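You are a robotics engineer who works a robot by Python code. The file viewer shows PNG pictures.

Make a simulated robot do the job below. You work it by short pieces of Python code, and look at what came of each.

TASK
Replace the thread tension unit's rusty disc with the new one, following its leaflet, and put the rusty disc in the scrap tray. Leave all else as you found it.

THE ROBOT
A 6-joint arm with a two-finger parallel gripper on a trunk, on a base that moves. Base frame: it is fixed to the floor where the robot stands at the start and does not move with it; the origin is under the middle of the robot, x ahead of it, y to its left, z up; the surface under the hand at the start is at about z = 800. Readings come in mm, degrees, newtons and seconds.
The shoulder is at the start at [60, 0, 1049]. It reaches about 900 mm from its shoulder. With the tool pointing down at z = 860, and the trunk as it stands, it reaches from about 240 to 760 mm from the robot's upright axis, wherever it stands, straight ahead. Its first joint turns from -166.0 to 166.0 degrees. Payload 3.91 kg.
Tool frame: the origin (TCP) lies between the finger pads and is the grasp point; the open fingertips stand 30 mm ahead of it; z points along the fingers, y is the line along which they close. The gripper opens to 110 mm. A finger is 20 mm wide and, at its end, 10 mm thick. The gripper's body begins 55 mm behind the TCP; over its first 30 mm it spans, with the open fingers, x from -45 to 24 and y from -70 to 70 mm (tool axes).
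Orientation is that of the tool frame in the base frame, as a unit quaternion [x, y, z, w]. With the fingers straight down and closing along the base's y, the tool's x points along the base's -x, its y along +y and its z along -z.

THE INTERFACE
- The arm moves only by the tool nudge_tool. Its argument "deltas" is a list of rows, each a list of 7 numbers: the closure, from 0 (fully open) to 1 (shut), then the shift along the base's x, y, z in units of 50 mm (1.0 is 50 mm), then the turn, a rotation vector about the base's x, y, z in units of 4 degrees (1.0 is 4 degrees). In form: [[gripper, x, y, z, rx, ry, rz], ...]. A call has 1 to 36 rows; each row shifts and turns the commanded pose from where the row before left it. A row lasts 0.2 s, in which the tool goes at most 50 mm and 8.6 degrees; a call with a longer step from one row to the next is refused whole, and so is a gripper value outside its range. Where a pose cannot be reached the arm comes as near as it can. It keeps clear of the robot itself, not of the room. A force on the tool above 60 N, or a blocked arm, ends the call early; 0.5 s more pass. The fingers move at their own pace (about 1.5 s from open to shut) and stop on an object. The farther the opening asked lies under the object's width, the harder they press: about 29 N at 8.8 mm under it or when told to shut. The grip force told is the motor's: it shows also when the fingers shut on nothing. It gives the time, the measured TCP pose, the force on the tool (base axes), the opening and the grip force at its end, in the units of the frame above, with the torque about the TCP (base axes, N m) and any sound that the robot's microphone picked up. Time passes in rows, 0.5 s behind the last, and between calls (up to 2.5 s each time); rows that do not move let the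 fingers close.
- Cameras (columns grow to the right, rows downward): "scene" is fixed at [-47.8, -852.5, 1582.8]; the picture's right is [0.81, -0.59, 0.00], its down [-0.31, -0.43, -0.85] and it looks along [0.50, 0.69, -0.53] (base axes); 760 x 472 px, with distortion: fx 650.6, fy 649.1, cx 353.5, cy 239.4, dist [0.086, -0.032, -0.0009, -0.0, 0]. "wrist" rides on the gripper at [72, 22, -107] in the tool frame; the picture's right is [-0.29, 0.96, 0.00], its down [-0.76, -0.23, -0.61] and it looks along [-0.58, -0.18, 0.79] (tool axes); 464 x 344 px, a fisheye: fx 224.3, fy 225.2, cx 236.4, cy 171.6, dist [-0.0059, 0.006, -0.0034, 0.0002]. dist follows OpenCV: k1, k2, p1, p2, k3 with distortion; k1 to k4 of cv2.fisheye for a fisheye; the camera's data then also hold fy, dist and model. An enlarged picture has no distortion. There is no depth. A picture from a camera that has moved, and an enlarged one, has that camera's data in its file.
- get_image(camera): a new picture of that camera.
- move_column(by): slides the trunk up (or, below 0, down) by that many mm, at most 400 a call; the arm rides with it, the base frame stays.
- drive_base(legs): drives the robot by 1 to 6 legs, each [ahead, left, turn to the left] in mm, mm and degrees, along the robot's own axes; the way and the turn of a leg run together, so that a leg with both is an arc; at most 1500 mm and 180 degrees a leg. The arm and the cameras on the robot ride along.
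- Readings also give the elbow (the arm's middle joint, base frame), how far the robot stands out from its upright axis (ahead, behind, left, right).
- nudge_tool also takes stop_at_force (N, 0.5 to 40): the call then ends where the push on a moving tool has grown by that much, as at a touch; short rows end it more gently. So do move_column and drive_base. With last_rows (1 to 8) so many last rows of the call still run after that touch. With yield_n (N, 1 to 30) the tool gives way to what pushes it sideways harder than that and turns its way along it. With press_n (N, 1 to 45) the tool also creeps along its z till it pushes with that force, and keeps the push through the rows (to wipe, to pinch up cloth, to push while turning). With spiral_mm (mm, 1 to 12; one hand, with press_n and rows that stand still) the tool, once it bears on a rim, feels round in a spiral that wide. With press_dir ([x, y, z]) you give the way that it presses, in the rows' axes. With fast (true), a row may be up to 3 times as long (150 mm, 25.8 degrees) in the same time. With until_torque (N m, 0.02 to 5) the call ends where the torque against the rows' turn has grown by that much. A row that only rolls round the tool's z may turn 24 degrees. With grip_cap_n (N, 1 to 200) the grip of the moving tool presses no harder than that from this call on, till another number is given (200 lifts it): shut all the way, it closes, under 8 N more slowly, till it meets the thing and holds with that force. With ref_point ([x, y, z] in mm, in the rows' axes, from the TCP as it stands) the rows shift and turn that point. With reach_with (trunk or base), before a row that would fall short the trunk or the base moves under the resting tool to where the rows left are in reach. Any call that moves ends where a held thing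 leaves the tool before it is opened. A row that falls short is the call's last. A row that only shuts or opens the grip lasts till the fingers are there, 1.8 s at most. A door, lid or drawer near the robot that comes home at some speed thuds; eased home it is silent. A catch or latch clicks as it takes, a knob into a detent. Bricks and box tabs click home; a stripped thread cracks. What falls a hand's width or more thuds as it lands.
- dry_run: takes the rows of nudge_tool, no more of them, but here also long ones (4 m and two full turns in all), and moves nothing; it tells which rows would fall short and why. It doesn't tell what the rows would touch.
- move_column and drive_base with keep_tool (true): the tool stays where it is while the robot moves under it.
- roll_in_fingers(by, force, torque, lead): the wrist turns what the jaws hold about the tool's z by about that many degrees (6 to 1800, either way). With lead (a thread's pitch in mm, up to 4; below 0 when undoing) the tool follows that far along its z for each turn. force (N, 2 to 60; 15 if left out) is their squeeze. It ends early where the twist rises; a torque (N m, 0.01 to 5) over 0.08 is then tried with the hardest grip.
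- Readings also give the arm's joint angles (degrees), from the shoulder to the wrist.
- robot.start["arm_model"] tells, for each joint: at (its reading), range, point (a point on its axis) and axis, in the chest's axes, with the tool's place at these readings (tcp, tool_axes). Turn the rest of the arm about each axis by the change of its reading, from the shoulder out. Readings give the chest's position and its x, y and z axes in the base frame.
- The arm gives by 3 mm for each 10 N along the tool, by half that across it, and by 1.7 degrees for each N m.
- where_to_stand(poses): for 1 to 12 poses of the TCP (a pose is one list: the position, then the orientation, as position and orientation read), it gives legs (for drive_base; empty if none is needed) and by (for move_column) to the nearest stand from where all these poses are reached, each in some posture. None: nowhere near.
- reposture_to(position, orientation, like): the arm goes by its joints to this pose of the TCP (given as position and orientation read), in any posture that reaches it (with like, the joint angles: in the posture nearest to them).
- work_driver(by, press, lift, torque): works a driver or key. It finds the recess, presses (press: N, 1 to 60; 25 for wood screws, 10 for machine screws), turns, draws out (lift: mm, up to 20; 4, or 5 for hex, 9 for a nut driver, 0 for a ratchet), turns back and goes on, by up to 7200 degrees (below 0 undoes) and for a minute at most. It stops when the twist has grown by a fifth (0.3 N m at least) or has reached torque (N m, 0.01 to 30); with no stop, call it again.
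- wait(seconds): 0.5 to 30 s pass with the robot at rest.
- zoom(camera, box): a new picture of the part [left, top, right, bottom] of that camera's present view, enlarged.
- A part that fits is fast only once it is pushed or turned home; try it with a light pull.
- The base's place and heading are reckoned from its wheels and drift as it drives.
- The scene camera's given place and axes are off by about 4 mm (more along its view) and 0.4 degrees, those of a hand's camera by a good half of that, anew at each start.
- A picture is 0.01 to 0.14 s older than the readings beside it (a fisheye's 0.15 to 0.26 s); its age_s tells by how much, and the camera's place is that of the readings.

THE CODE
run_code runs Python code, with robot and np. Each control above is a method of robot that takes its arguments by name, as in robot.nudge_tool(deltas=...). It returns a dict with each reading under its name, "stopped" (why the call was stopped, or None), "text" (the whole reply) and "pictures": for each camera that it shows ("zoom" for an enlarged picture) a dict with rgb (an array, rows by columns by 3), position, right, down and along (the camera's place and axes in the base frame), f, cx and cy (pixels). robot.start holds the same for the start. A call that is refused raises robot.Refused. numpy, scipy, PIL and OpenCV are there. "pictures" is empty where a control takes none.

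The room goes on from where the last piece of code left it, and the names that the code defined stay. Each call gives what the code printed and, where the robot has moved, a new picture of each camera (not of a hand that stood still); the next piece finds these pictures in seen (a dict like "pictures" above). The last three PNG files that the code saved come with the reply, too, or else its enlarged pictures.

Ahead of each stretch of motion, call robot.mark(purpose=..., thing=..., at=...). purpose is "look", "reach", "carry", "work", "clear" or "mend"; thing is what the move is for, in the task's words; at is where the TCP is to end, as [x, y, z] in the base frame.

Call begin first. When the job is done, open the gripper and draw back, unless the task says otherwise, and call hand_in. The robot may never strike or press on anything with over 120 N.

Request:
begin()

```text
The code runs in /workdir/runs/start0.
time: 0.0
position: [323.4, -308.9, 1127.9]
orientation: [0.0, 1.0, -0.001, 0.0]
wrist_force: [0.1, 0.8, -0.2]
wrist_torque: [0.0, 0.02, -0.01]
gripper_width: 110.0
grip_force: 0.2
joint angles: [49.6, 17.0, 0.0, 80.7, 0.0, 82.4, -49.6]
elbow: [111.0, -58.4, 1405.5]
trunk travel left (down, up): [-489.0, 101.0]
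robot x, y, heading: [0.1, 0.1, -0.3]
stands out: [378.0, 296.0, 296.0, 380.0]
chest position: [-0.2, -1.3, 1049.1]
chest axes: [[1.0, 0.0, -0.0002], [0.0, 1.0, 0.0001], [0.0002, -0.0001, 1.0]]
at 0 s; pictures: scene, wrist
```

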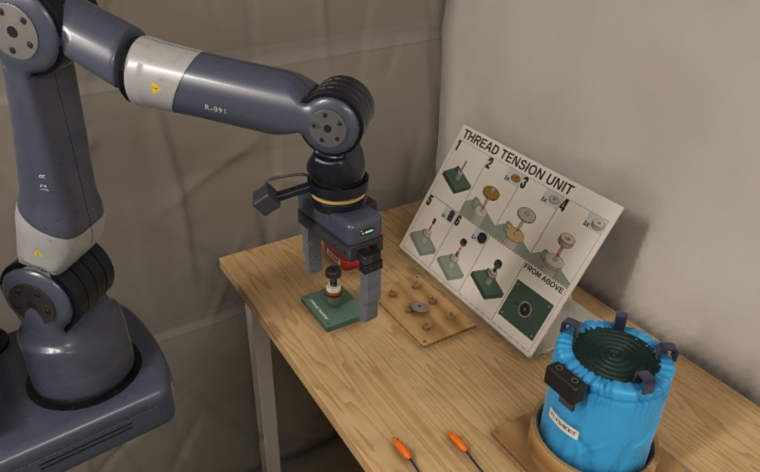

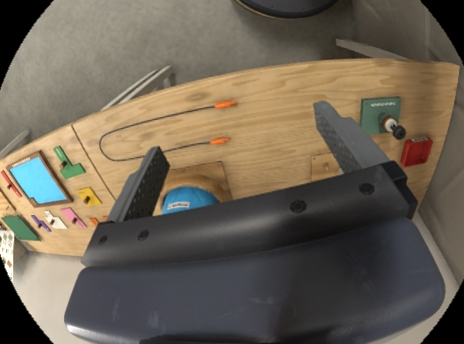

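```python
from PIL import Image
import cv2
def sv(p,name,scale=1):
    im=Image.fromarray(p['rgb'])
    if scale!=1: im=im.resize((int(im.width*scale),int(im.height*scale)),Image.LANCZOS)
    im.save(name)
print({k:v for k,v in robot.start.items() if k not in('pictures','text')})
z=robot.zoom(camera='scene',box=[395,115,635,365]); p=z['pictures']['zoom']; print(p['rgb'].shape,{k:v for k,v in p.items() if k!='rgb'}); sv(p,'a.png')
z=robot.zoom(camera='scene',box=[290,235,390,335]); sv(z['pictures']['zoom'],'b.png')
z=robot.zoom(camera='scene',box=[370,255,490,355]); sv(z['pictures']['zoom'],'c.png')
```

```text
{'stopped': None, 'time': 0.0, 'position': [323.4, -308.9, 1127.9], 'orientation': [0.0, 1.0, -0.001, 0.0], 'wrist_force': [0.1, 0.8, -0.2], 'wrist_torque': [0.0, 0.02, -0.01], 'gripper_width': 110.0, 'grip_force': 0.2, 'joint angles': [49.6, 17.0, 0.0, 80.7, 0.0, 82.4, -49.6], 'elbow': [111.0, -58.4, 1405.5], 'trunk travel left (down, up)': [-489.0, 101.0], 'robot x, y, heading': [0.1, 0.1, -0.3], 'stands out': [378.0, 296.0, 296.0, 380.0], 'chest position': [-0.2, -1.3, 1049.1], 'chest axes': [[1.0, 0.0, -0.0002], [0.0, 1.0, 0.0001], [0.0002, -0.0001, 1.0]], 'arm_model': {'at': [49.58, 16.96, 0.0, 80.67, 0.0, 82.37, -49.58], 'range': [[-164.0, 164.0], [-84.0, 118.0], [0.0, 0.0], [2.0, 152.0], [-164.0, 164.0], [-115.0, 115.0], [-172.0, 172.0]], 'point': [[59.8, 0.1, -165.5], [59.8, 0.2, 0.2], [80.4, -24.1, 104.6], [109.9, -58.8, 357.1], [176.4, -136.9, 313.1], [323.3, -309.3, 282.9], [323.3, -309.3, 212.9]], 'axis': [[0.0002, -0.0001, -1.0], [0.7613, 0.6484, 0.0001], [0.0, 0.0, 0.0], [0.7613, 0.6484, 0.0001], [0.6427, -0.7546, -0.1324], [0.7613, 0.6484, 0.0], [0.0002, -0.0002, -1.0]], 'slides': [False, False, False, False, False, False, False], 'tcp': [323.3, -309.3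, 77.9], 'tool_axes': [[-1.0, 0.0001, -0.0002], [0.0001, 1.0, -0.0002], [0.0002, -0.0002, -1.0]]}}
(473, 760, 3) {'position': array([ -47.8, -852.5, 1582.8]), 'right': array([ 0.8104, -0.5858,  0.    ]), 'down': array([-0.3122, -0.4318, -0.8462]), 'along': array([ 0.4957,  0.6858, -0.5329]), 'f': 1231.1, 'cx': 78.3, 'cy': 234.9, 'age_s': 0.051}
at 0 s; pictures: a.png, b.png, c.png
```

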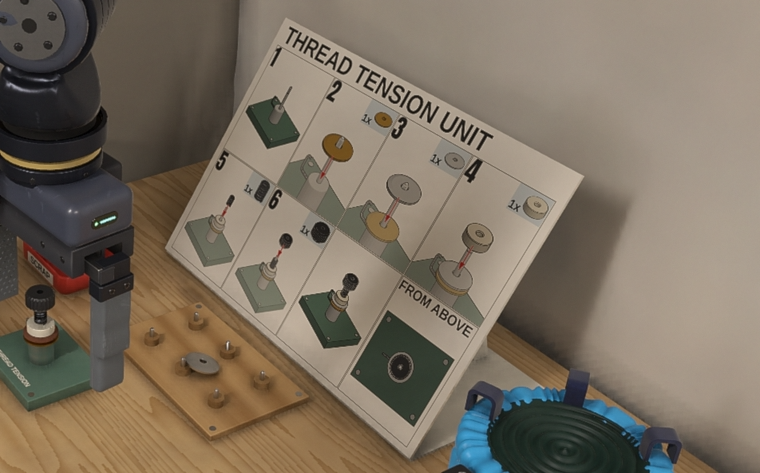

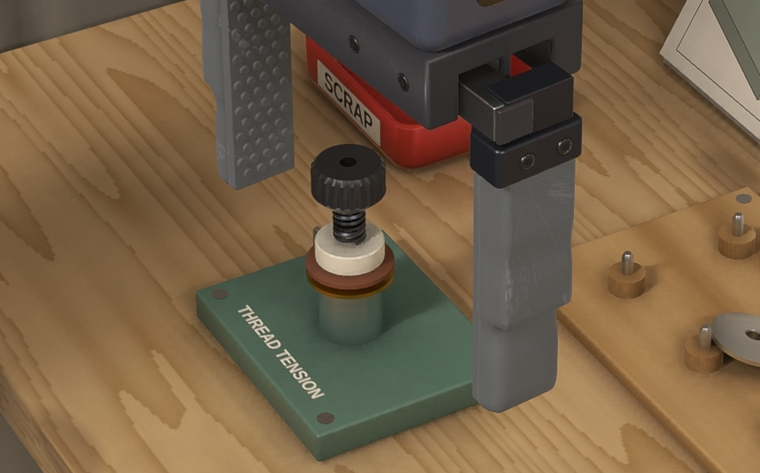

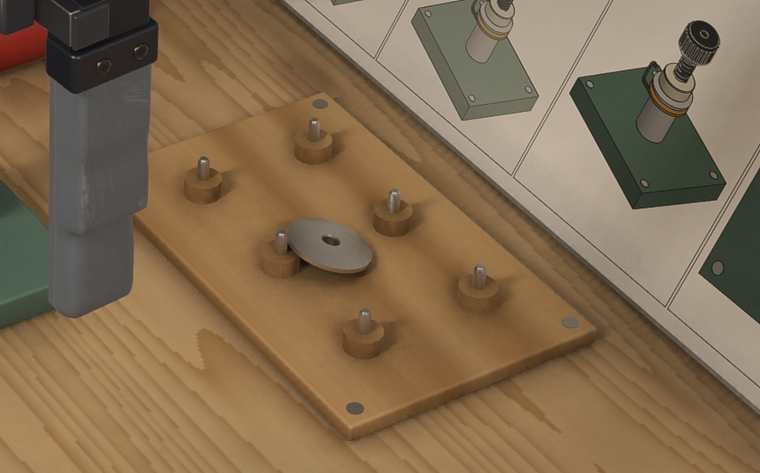

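```python
def zs(cam,box,name):
    z=robot.zoom(camera=cam,box=box); p=z['pictures']['zoom']; sv(p,name); return p
p=zs('scene',[435,140,535,230],'a.png')
p=zs('scene',[495,185,615,285],'b.png')
p=zs('scene',[405,195,515,305],'c.png')
```

```text
at 0 s; pictures: a.png, b.png, c.png
```

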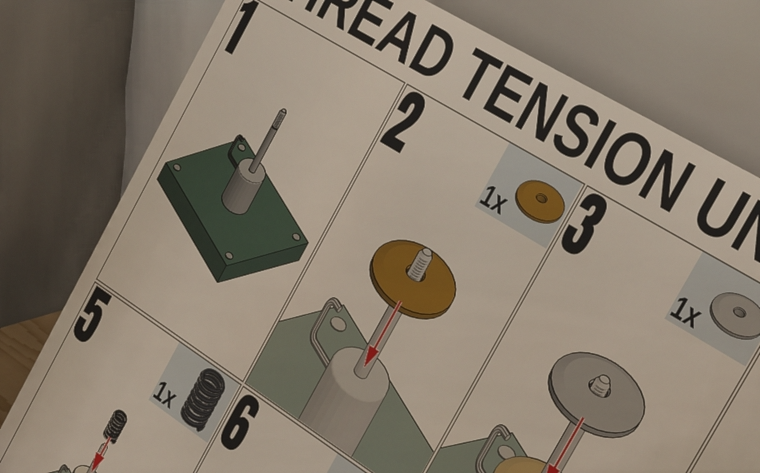

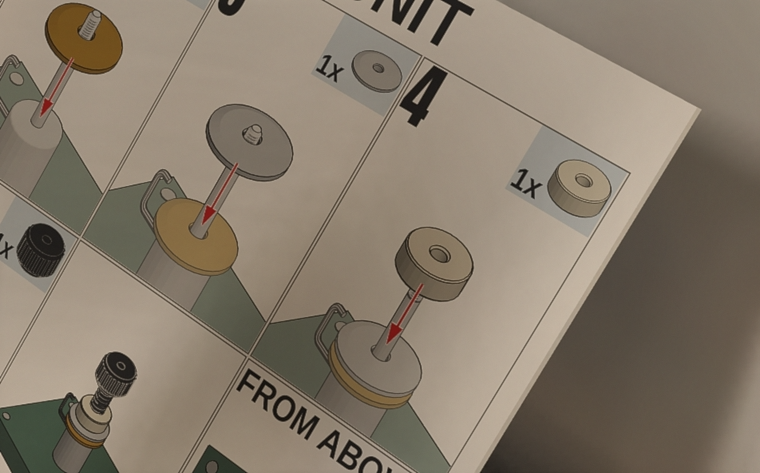

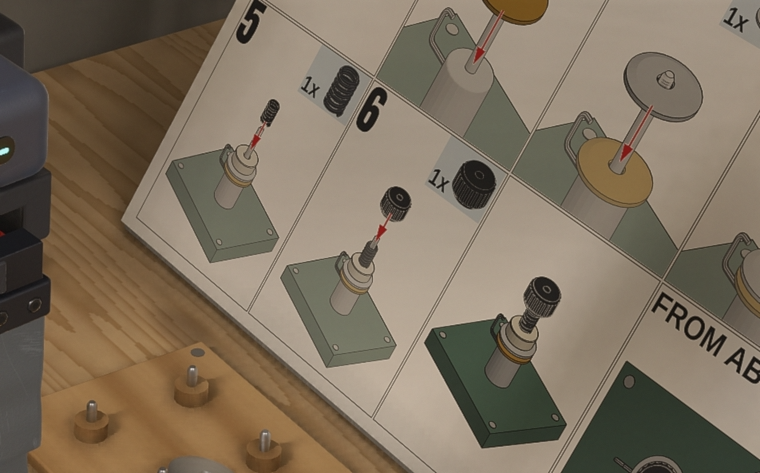

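```python
pu=zs('scene',[308,260,360,312],'a.png')
pn=zs('scene',[398,288,440,324],'b.png')
pw=zs('wrist',[350,85,440,175],'c.png')
for p in (pu,pn,pw): print({k:v for k,v in p.items() if k!='rgb'})
```

```text
{'position': array([ -47.8, -852.5, 1582.8]), 'right': array([ 0.8104, -0.5858,  0.    ]), 'down': array([-0.3122, -0.4318, -0.8462]), 'along': array([ 0.4957,  0.6858, -0.5329]), 'f': 5903.6, 'cx': 557.0, 'cy': -187.3, 'age_s': 0.051}
{'position': array([ -47.8, -852.5, 1582.8]), 'right': array([ 0.8104, -0.5858,  0.    ]), 'down': array([-0.3122, -0.4318, -0.8462]), 'along': array([ 0.4957,  0.6858, -0.5329]), 'f': 8535.0, 'cx': -478.0, 'cy': -638.6, 'age_s': 0.051}
{'position': array([ 251.6, -288.6, 1233.9]), 'right': array([ 2.896e-01,  9.572e-01, -3.000e-04]), 'down': array([ 0.7599, -0.2298,  0.6081]), 'along': array([ 0.5819, -0.1764, -0.7939]), 'f': 549.9, 'cx': -305.6, 'cy': 388.9, 'age_s': 0.181}
at 0 s; pictures: a.png, b.png, c.png
```

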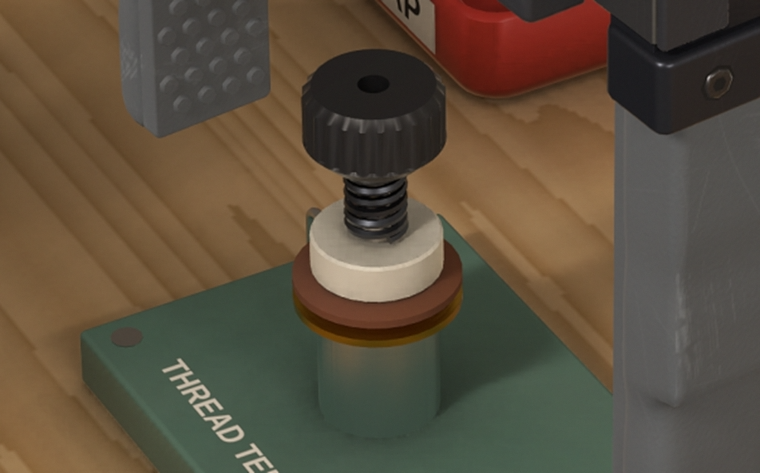

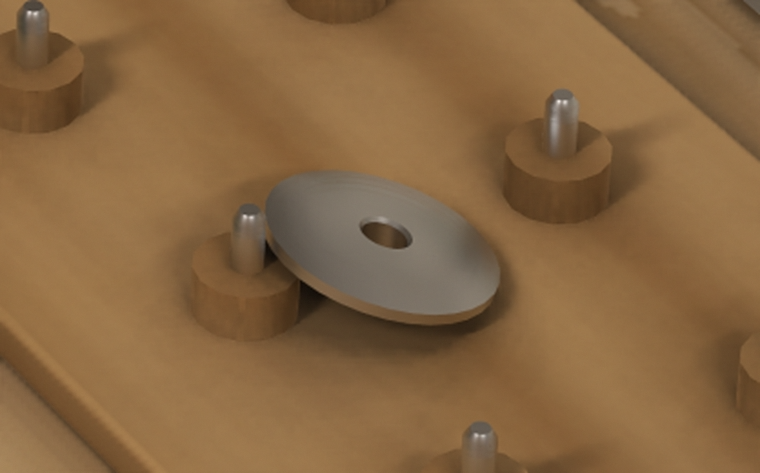

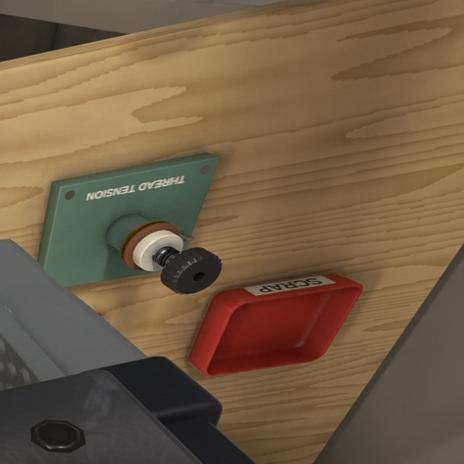

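```python
def ray(p,u,v):
    x=(u-p['cx'])/p['f']; y=(v-p['cy'])/p.get('fy',p['f'])
    if 'dist' in p and p.get('dist') is not None:
        K=np.array([[p['f'],0,p['cx']],[0,p.get('fy',p['f']),p['cy']],[0,0,1.]])
        pt=np.array([[[u,v]]],float)
        if 'fish' in str(p.get('model')):
            x,y=cv2.fisheye.undistortPoints(pt,K,np.array(p['dist'],float))[0,0]
        else:
            x,y=cv2.undistortPoints(pt,K,np.array(p['dist'],float))[0,0]
    d=np.array(p['along'])+x*np.array(p['right'])+y*np.array(p['down'])
    return np.array(p['position'],float),d/np.linalg.norm(d)
def onz(p,u,v,z):
    o,d=ray(p,u,v); return o+d*(z-o[2])/d[2]
def proj(p,X):
    X=np.atleast_2d(X)-np.array(p['position']); zz=X@p['along']
    return np.stack([p['cx']+p['f']*(X@p['right'])/zz,p['cy']+p['f']*(X@p['down'])/zz],-1)
def tri(*obs):
    A=np.zeros((3,3));b=np.zeros(3);rs=[]
    for p,u,v in obs:
        o,d=ray(p,u,v);M=np.eye(3)-np.outer(d,d);A+=M;b+=M@o;rs.append((o,M))
    X=np.linalg.solve(A,b)
    return X,[round(float(np.linalg.norm(M@(X-o))),2) for o,M in rs]
np.set_printoptions(precision=2,suppress=True)
print('nut top',tri((pu,373,84),(pw,199,276)))
pb=robot.zoom(camera='scene',box=[290,235,390,335])['pictures']['zoom']
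print('screw A',tri((pb,219,295),(pw,206,170)))
print('screw B',tri((pb,325,418),(pw,69,195)))
pc=robot.zoom(camera='scene',box=[370,255,490,355])['pictures']['zoom']
pw2=zs('wrist',[300,140,360,200],'a.png')
p=zs('scene',[495,255,575,345],'b.png')
p=zs('scene',[465,250,515,305],'c.png')
print({k:v for k,v in robot.start['pictures']['wrist'].items() if k!='rgb'})
```

```text
nut top (array([535.64,  20.63, 853.87]), [1.58, 1.58])
screw A (array([501.8 ,  77.26, 763.08]), [0.83, 0.83])
screw B (array([480.52, -39.41, 782.43]), [0.06, 0.06])
{'position': array([ 251.6, -288.6, 1233.9]), 'right': array([ 0.29,  0.96, -0.  ]), 'down': array([ 0.76, -0.23,  0.61]), 'along': array([ 0.58, -0.18, -0.79]), 'f': 224.3, 'cx': 236.4, 'cy': 171.6, 'fy': 225.2, 'dist': array([-0.01,  0.01, -0.  ,  0.  ]), 'model': 'fisheye', 'age_s': 0.181}
at 0 s; pictures: a.png, b.png, c.png
```

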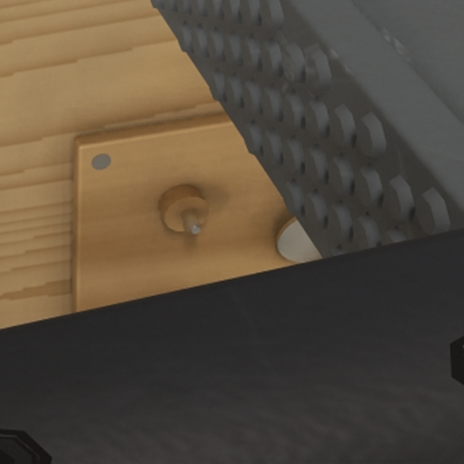

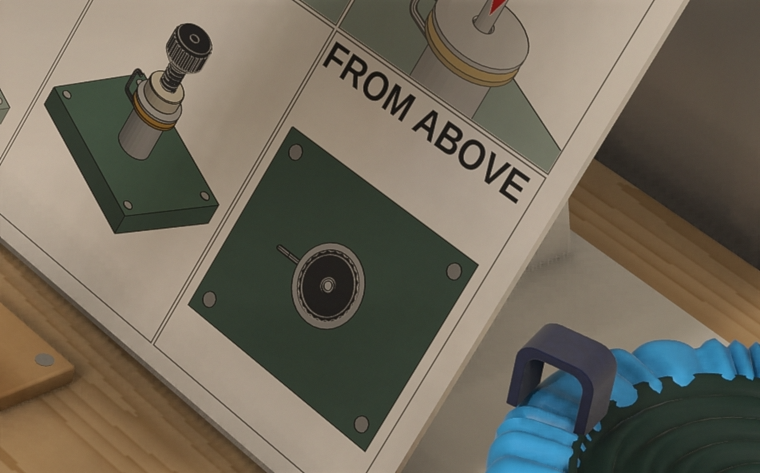

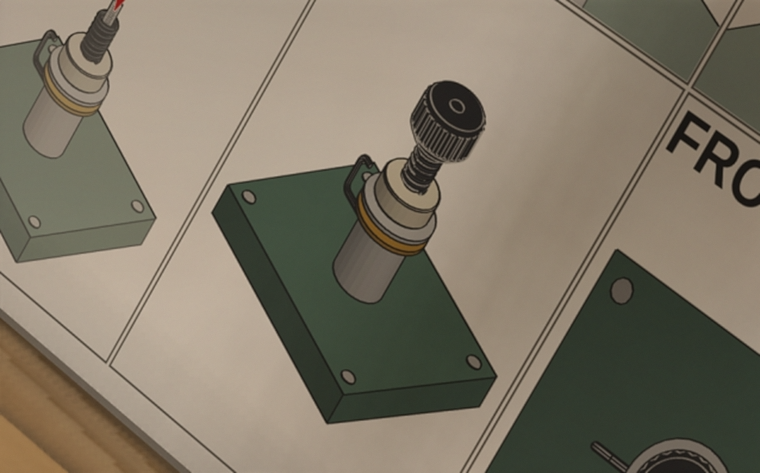

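```python
print('plate bottom front corner',onz(pb,322,461,800),'left',onz(pb,197,316,800))
for z in (810,812,815): print(z,'top corners',onz(pb,322,435,z),onz(pb,196,291,z),'screws',onz(pb,219,295,z),onz(pb,325,418,z),'post base',onz(pu,379,404,z))
c=onz(pu,379,404,814)
for z in range(820,920,5): print(z,proj(pu,[c[0],c[1],z])[0])
d=(c-pu['position'])@pu['along']; print(d, d/pu['f'])
print('board corners',onz(pc,351,440,800),onz(pc,596,338,800))
for uv in [(203,179),(313,141),(281,254),(393,212),(363,333),(478,288)]: print(onz(pc,*uv,816))
print('disc',onz(pn,386,233,816))
print('tray',onz(pb,412,167,800),onz(pb,306,55,800))
for uv in [(219,292),(336,274),(362,286),(320,360),(207,375)]: print(onz(pw,*uv,820))
ps=robot.start['pictures']['scene']
print('leaflet',onz(ps,400,246,800),onz(ps,530,357,800))
for z in (950,1000,1050): print(z,onz(ps,464,124,z),onz(ps,623,208,z))
print('screws wrist',onz(pw,206,170,814),onz(pw,69,195,814), 'nut',onz(pw,199,276,897),onz(pu,373,84,897))
```

```text
plate bottom front corner [453.46 -78.2  800.  ] left [462.81  28.5  800.  ]
810 top corners [455.69 -75.26 810.  ] [464.9   31.82 810.  ] screws [471.16  23.94 810.  ] [462.39 -67.41 810.  ] post base [502.72 -26.45 810.  ]
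812 top corners [454.39 -77.28 812.  ] [463.57  29.53 812.  ] screws [469.82  21.67 812.  ] [461.07 -69.44 812.  ] post base [501.29 -28.59 812.  ]
815 top corners [452.43 -80.29 815.  ] [461.58  26.1  815.  ] screws [467.8   18.27 815.  ] [459.09 -72.49 815.  ] post base [499.15 -31.8  815.  ]
820 [378.37 381.68]
825 [377.99 362.74]
830 [377.6  343.72]
835 [377.21 324.62]
840 [376.83 305.43]
845 [376.43 286.17]
850 [376.04 266.81]
855 [375.65 247.38]
860 [375.25 227.86]
865 [374.85 208.25]
870 [374.45 188.56]
875 [374.05 168.78]
880 [373.65 148.91]
885 [373.25 128.96]
890 [372.84 108.92]
895 [372.43  88.79]
900 [372.02  68.57]
905 [371.61  48.26]
910 [371.19  27.86]
915 [370.78   7.36]
1244.7441150928926 0.21084492768698632
board corners [ 568.45 -213.54  800.  ] [ 685.98 -224.97  800.  ]
[611.9  -69.44 816.  ]
[666.1  -75.84 816.  ]
[ 605.98 -126.63  816.  ]
[ 660.69 -132.27  816.  ]
[ 600.1  -182.87  816.  ]
[ 655.07 -188.66  816.  ]
disc [ 628.05 -131.4   816.  ]
tray [597.51  64.2  800.  ] [610.28 168.24 800.  ]
[584.19  68.32 820.  ]
[593.49 155.46 820.  ]
[612.28 180.28 820.  ]
[688.16 174.62 820.  ]
[677.31  80.37 820.  ]
leaflet [747.89  72.05 800.  ] [ 703.68 -337.62  800.  ]
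950 [1087.7   242.34  950.  ] [1033.36 -252.68  950.  ]
1000 [ 997.98  155.83 1000.  ] [ 947.93 -300.08 1000.  ]
1050 [ 908.26   69.32 1050.  ] [ 862.5  -347.47 1050.  ]
screws wrist [473.99  37.84 814.  ] [464.45 -56.82 814.  ] nut [505.14 -13.98 897.  ] [499.24 -31.85 897.  ]
at 0 s; pictures: none, as the robot has not moved
```

```python
from scipy.spatial.transform import Rotation as Rot, Slerp
import pickle
ref={}
ref['unit']=robot.zoom(camera='scene',box=[308,260,360,312])['pictures']['zoom']
ref['nut']=robot.zoom(camera='scene',box=[320,262,348,290])['pictures']['zoom']
ref['board']=pc; ref['disc']=pn; ref['plate']=pb
R0=Rot.from_quat([0,1,0,0])
def Ryaw(a): return Rot.from_euler('z',a,degrees=True)*R0
S={'r':robot.start,'g':0.0}
LOG=[]
def pos(): return np.array(S['r']['position'],float)
def ori(): return Rot.from_quat(S['r']['orientation'])
def show(r):
    Rr=Rot.from_quat(r['orientation'])*R0.inv()
    print('t',r['time'],'pos',r['position'],'zyx',Rr.as_euler('zyx',degrees=True),'F',r['wrist_force'],'T',r['wrist_torque'],'w',r['gripper_width'],'gf',r['grip_force'],'stop',r['stopped'])
def upd(r,txt=False):
    S['r']=r; LOG.append({k:v for k,v in r.items() if k!='pictures'}); show(r)
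    if txt: print(r['text'])
    elif 'sound' in r['text'] or 'heard' in r['text']: print([l for l in r['text'].split('\n') if 'sound' in l or 'heard' in l])
    return r
def G(w): return float(np.clip(1-w/110.,0,1))
def path_rows(wps,R=None,g=None,v=150.,w=30.,rad=25.,rspan=(0,1),gspan=(0,1),nmin=2,p0=None,Rs=None):
    # smooth path through waypoints, corners rounded; eased in and out
    p0=pos() if p0 is None else np.array(p0,float); Rs=ori() if Rs is None else Rs
    P=[p0]+[np.array(x,float) for x in wps]
    pts=[P[0]]
    for i in range(1,len(P)-1):
        a,b,c=P[i-1],P[i],P[i+1]; la,lc=np.linalg.norm(a-b),np.linalg.norm(c-b)
        r=rad[i-1] if hasattr(rad,'__len__') else rad
        q0=b+(a-b)/la*min(r,la*(0.5 if i>1 else 1)); q1=b+(c-b)/lc*min(r,lc*(0.5 if i<len(P)-2 else 1))
        for t in np.linspace(0,1,12): pts.append((1-t)**2*q0+2*t*(1-t)*b+t*t*q1)
    pts.append(P[-1]); pts=np.array(pts)
    s=np.r_[0,np.cumsum(np.linalg.norm(np.diff(pts,axis=0),axis=1)+1e-9)]; L=s[-1]
    rv=np.zeros(3) if R is None else (R*Rs.inv()).as_rotvec(degrees=True)
    n=int(np.clip(np.ceil(max(L/v,np.linalg.norm(rv)/w/(rspan[1]-rspan[0]))*1.35/0.2),nmin,34))
    t=np.linspace(0,1,n+1); k=0.26
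    vel=lambda x: np.clip(np.minimum(x,1-x)/k,0,1)
    tt=np.linspace(0,1,2001); cs=np.r_[0,np.cumsum(vel((tt[1:]+tt[:-1])/2))]; u=np.interp(t,tt,cs/cs[-1])
    X=np.stack([np.interp(u*L,s,pts[:,j]) for j in range(3)],1)
    ur=np.clip((u-rspan[0])/(rspan[1]-rspan[0]),0,1); ug=np.clip((u-gspan[0])/(gspan[1]-gspan[0]+1e-9),0,1)
    g0=S['g']; g1=g0 if g is None else g
    return [[float(g0+(g1-g0)*ug[i+1])]+list((X[i+1]-X[i])/50)+list(rv*(ur[i+1]-ur[i])/4) for i in range(n)]
def go(wps,R=None,g=None,hold=0,kw={},**k):
    rows=path_rows(wps,R,g,**k); rows+= [[rows[-1][0],0,0,0,0,0,0]]*hold
    rows=[[float(x) for x in r] for r in rows]
    r=robot.nudge_tool(deltas=rows,**kw); S['g']=rows[-1][0]; return upd(r)
def pix(p,X):
    # pixel in the raw (distorted) picture
    X=np.atleast_2d(X)-np.array(p['position']); C=np.stack([X@p['right'],X@p['down'],X@p['along']],-1)
    K=np.array([[p['f'],0,p['cx']],[0,p.get('fy',p['f']),p['cy']],[0,0,1.]])
    if 'fish' in str(p.get('model')): return cv2.fisheye.projectPoints(C[None],np.zeros(3),np.zeros(3),K,np.array(p['dist'],float))[0][0]
    return cv2.projectPoints(C,np.zeros(3),np.zeros(3),K,np.array(p['dist'],float))[0][:,0]
def zat(cam,X,half,name=None):
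    full=robot.get_image(camera=cam)['pictures'][cam] if cam=='wrist' else ps
    u,v=pix(full,X)[0]; H,W=full['rgb'].shape[:2]
    u=np.clip(u,half,W-half); v=np.clip(v,half,H-half)
    p=robot.zoom(camera=cam,box=[int(round(u-half)),int(round(v-half)),int(round(u+half)),int(round(v+half))])['pictures']['zoom']
    p['tcp']=pos(); p['R']=ori()
    if name: sv(p,name,2 if cam=='wrist' else 1)
    return p
YAW=56.
robot.mark(purpose='reach',thing='thumb nut of the thread tension unit',at=[502,-22,912])
r=go([[468,-76,1020]],Ryaw(45),G(64),v=200,w=30)
print(r['text'])
w1=r['pictures'].get('wrist')
u1=zat('wrist',[502,-22,860],45,'a.png'); b1=zat('wrist',[630,-130,810],55,'b.png'); t1=zat('wrist',[640,120,810],45,'c.png')
```

```text
t 3.3 pos [470.5, -77.4, 1019.6] zyx [45.03  0.41  0.08] F [-0.5, 0.8, 0.1] T [0.04, 0.02, -0.01] w 65.1 gf 0.0 stop None
time: 3.3
position: [470.5, -77.4, 1019.6]
orientation: [-0.383, 0.924, 0.002, -0.003]
wrist_force: [-0.5, 0.8, 0.1]
wrist_torque: [0.04, 0.02, -0.01]
gripper_width: 65.1
grip_force: 0.0
joint angles: [10.7, 24.7, 0.0, 90.1, 0.0, 65.5, -55.7]
elbow: [183.6, -22.1, 1395.1]
joints allow a turn about the tool's z of: [220.0, -110.0]
trunk travel left (down, up): [-489.0, 101.0]
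robot x, y, heading: [0.1, 0.1, -0.3]
stands out: [527.0, 296.0, 296.0, 296.0]
chest position: [0.2, -0.8, 1049.1]
chest axes: [[1.0, 0.0, -0.0006], [0.0, 1.0, -0.0003], [0.0006, 0.0003, 1.0]]
at 3 s; pictures: scene, wrist, a.png, b.png, c.png
```

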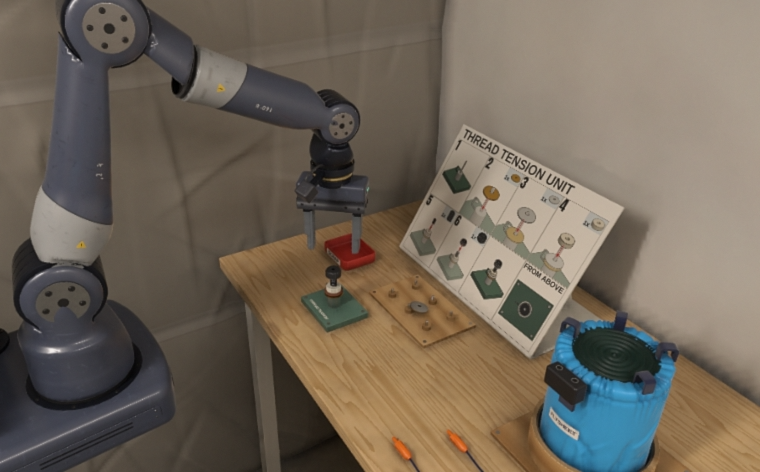

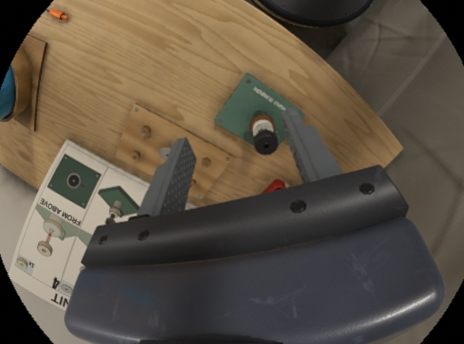

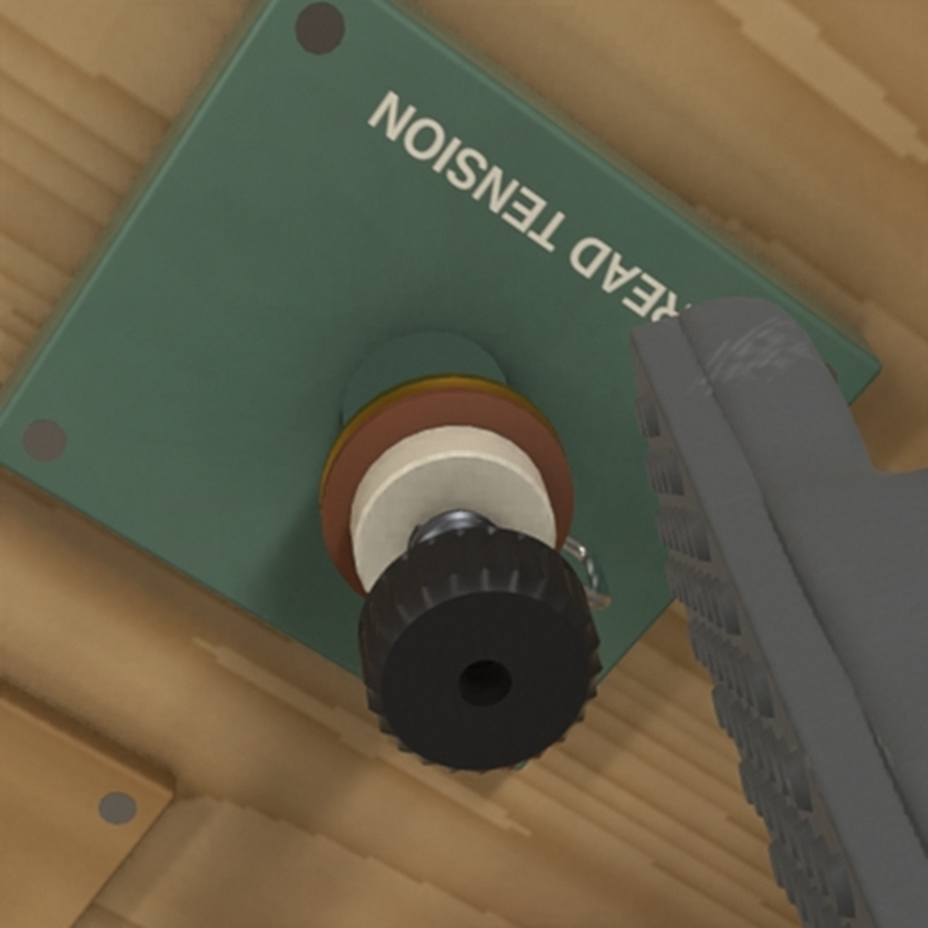

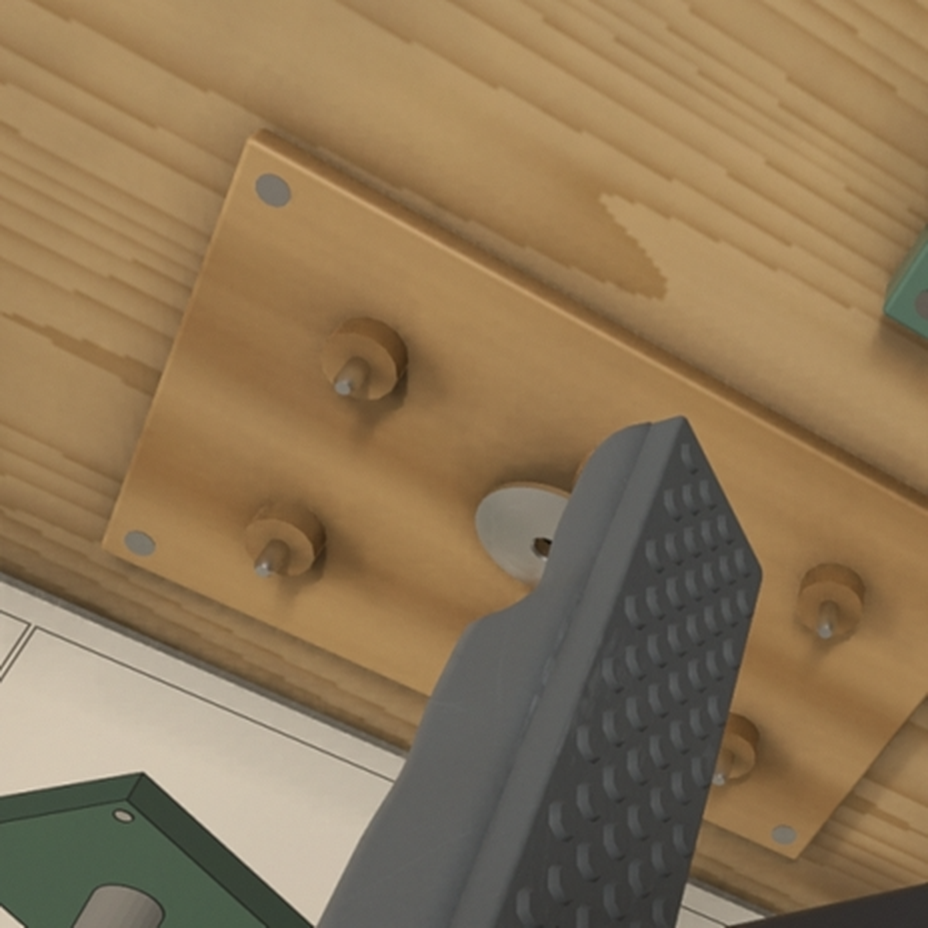

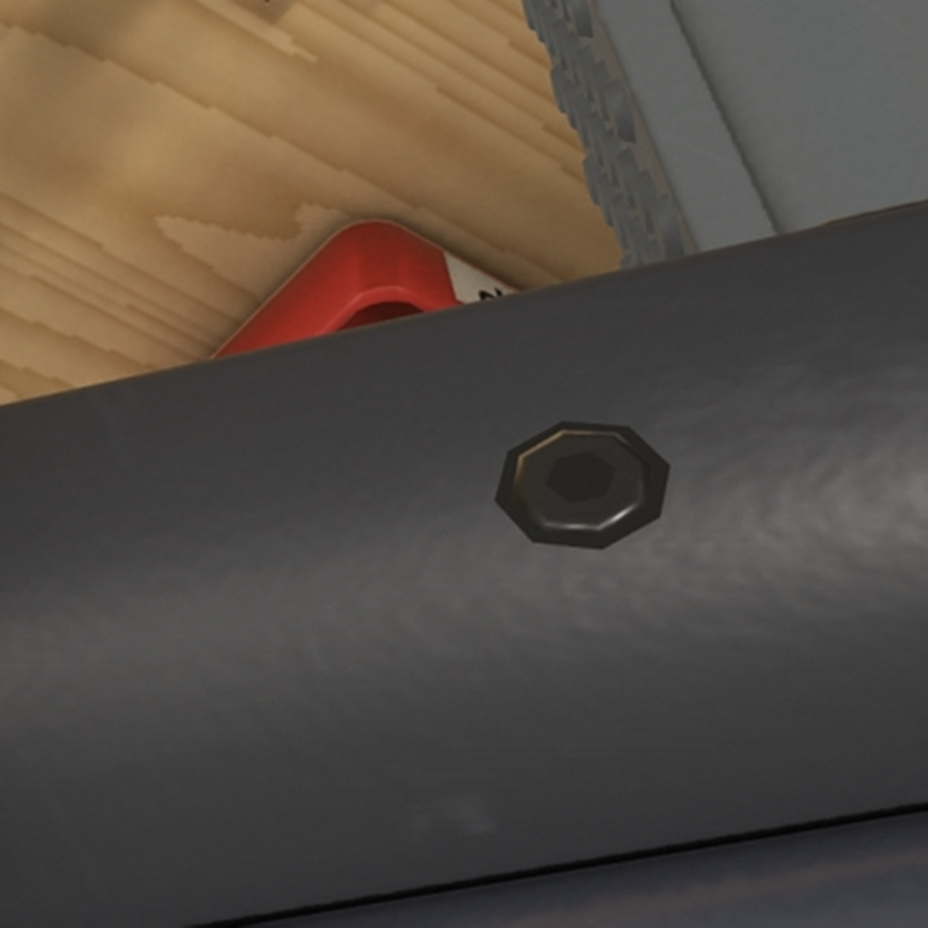

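```python
print('nut',tri((pw,199,276),(u1,485/2,682/2)), tri((pu,373,84),(u1,485/2,682/2)))
print('screwB',tri((pw,69,195),(u1,320/2,28/2)), tri((pb,325,418),(u1,320/2,28/2)))
print('board screw',tri((pw2,100.5,161.5),(b1,273/2,190/2)), tri((pc,354.5,408.5),(b1,273/2,190/2)))
print('peg',tri((pw2,195,230),(b1,343/2,387/2)), tri((pc,364,311),(b1,343/2,387/2)))
def tool2base(x,r=None):
    r=r or S['r']; return np.array(r['position'])+Rot.from_quat(r['orientation']).apply(x)
w=S['r']['gripper_width']
for sx in (10,-10):
    print(sx,proj(b1,tool2base([sx,-w/2,30]))*2,proj(u1,tool2base([sx,w/2,30]))*2)
f1=zat('scene',tool2base([0,0,20]),34,'a.png')
for sx in (10,-10):
    print(sx,proj(f1,tool2base([sx,-w/2,30])),proj(f1,tool2base([sx,w/2,30])))
pb2=zs('scene',[295,262,375,336],'b.png')
pc2=zs('scene',[366,268,480,350],'c.png')
r1=S['r']
print(ori().inv().apply(u1['position']-pos()), ori().inv().apply(np.array([u1['right'],u1['down'],u1['along']])).round(4).tolist())
print(R0.inv().apply(pw['position']-np.array(robot.start['position'])))
```

```text
nut (array([505.54, -15.81, 898.22]), [1.54, 1.54]) (array([516.13,  -7.31, 876.44]), [0.45, 0.45])
screwB (array([464.55, -58.7 , 815.91]), [1.35, 1.35]) (array([469.  , -56.83, 799.67]), [0.22, 0.22])
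board screw (array([ 579.78, -195.3 ,  812.55]), [1.31, 1.31]) (array([ 586.06, -198.76,  798.37]), [2.74, 2.74])
peg (array([ 605.86, -169.07,  830.41]), [1.19, 1.19]) (array([ 613.55, -171.58,  815.7 ]), [3.12, 3.12])
10 [[700.76 426.63]] [[618.16 356.97]]
-10 [[779.65 586.3 ]] [[665.84 607.53]]
10 [[507.05 302.11]] [[243.6  277.81]]
-10 [[520.17 258.7 ]] [[260.57 235.1 ]]
[  72.68   21.75 -106.58] [[-0.2907, 0.9568, 0.0002], [-0.7582, -0.2303, -0.6099], [-0.5835, -0.1774, 0.7925]]
[  71.8   20.3 -106. ]
at 3 s; pictures: a.png, b.png, c.png
```

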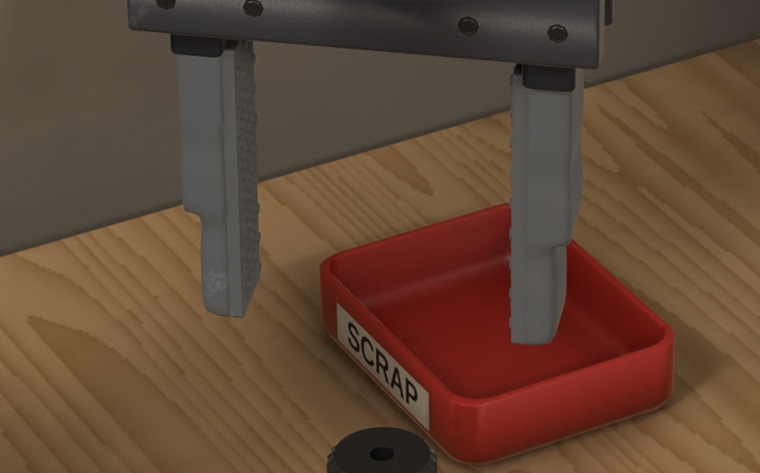

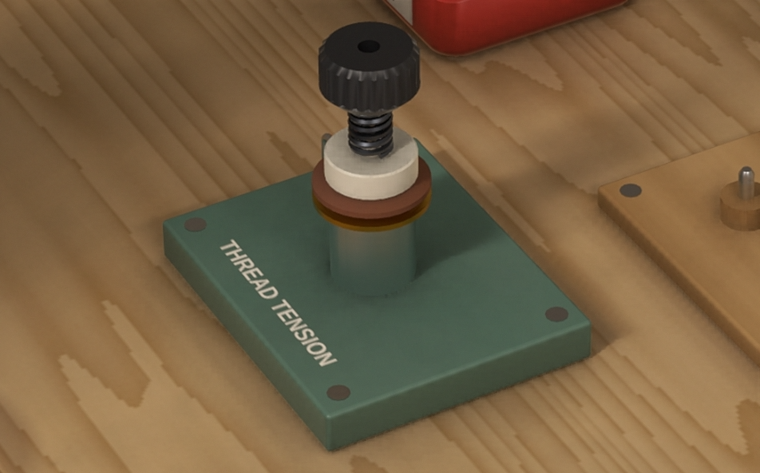

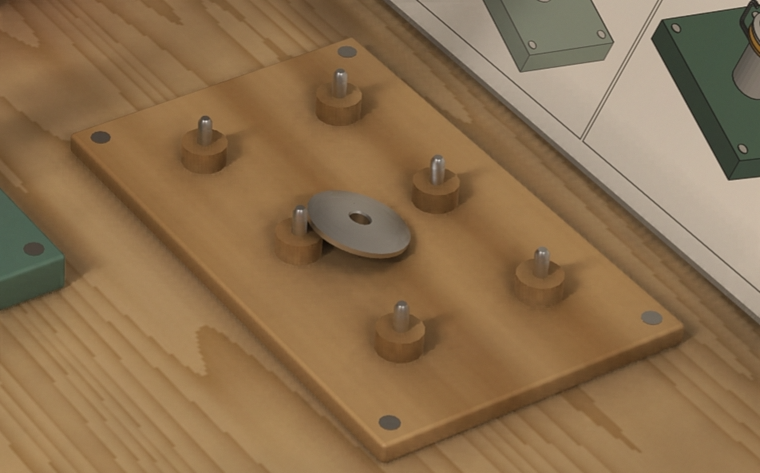

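```python
CAM=np.array([71.8,22.,-106.9])
def campose():
    p=robot.get_image(camera='wrist')['pictures']['wrist']; return p
Mc=np.array([[-0.2896,0.9572,0.0],[-0.7599,-0.2299,-0.6081],[-0.5820,-0.1761,0.7939]])
def tcp_from(p):
    B=np.array([p['right'],p['down'],p['along']]); Rr=Rot.from_matrix(B.T@Mc)
    return np.array(p['position'])-Rr.apply(CAM),Rr
def tc():
    t,Rr=tcp_from(campose()); print('tcp by cam',t,(Rr*R0.inv()).as_euler('zyx',degrees=True)); return t,Rr
tc();tc()
# keep track of the commanded pose
r=go([[504,-16,958]],Ryaw(YAW),G(56),v=120,w=30)
tc(); r2=r; print(r['joint angles'],r['chest position'])
u2=zat('wrist',[505,-15,850],55,'a.png'); n2=zat('wrist',[505,-15,885],32,'b.png'); b2=zat('wrist',[635,-120,810],55,'c.png')
f2=zat('scene',tool2base([0,0,30]),30)
```

```text
tcp by cam [ 470.32  -78.18 1019.46] [44.96  0.28  0.13]
tcp by cam [ 470.32  -78.18 1019.46] [44.96  0.28  0.13]
t 5.1 pos [500.6, -14.5, 956.4] zyx [55.95 -0.52 -0.24] F [-0.3, 0.3, 0.4] T [0.03, 0.0, -0.02] w 54.8 gf 0.1 stop None
tcp by cam [501.11 -15.69 957.64] [55.8  -0.46 -0.17]
[2.0, 33.1, 0.0, 89.9, -0.1, 56.5, -57.7] [1.0, 0.4, 1048.9]
at 5 s; pictures: scene, wrist, a.png, b.png, c.png
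```

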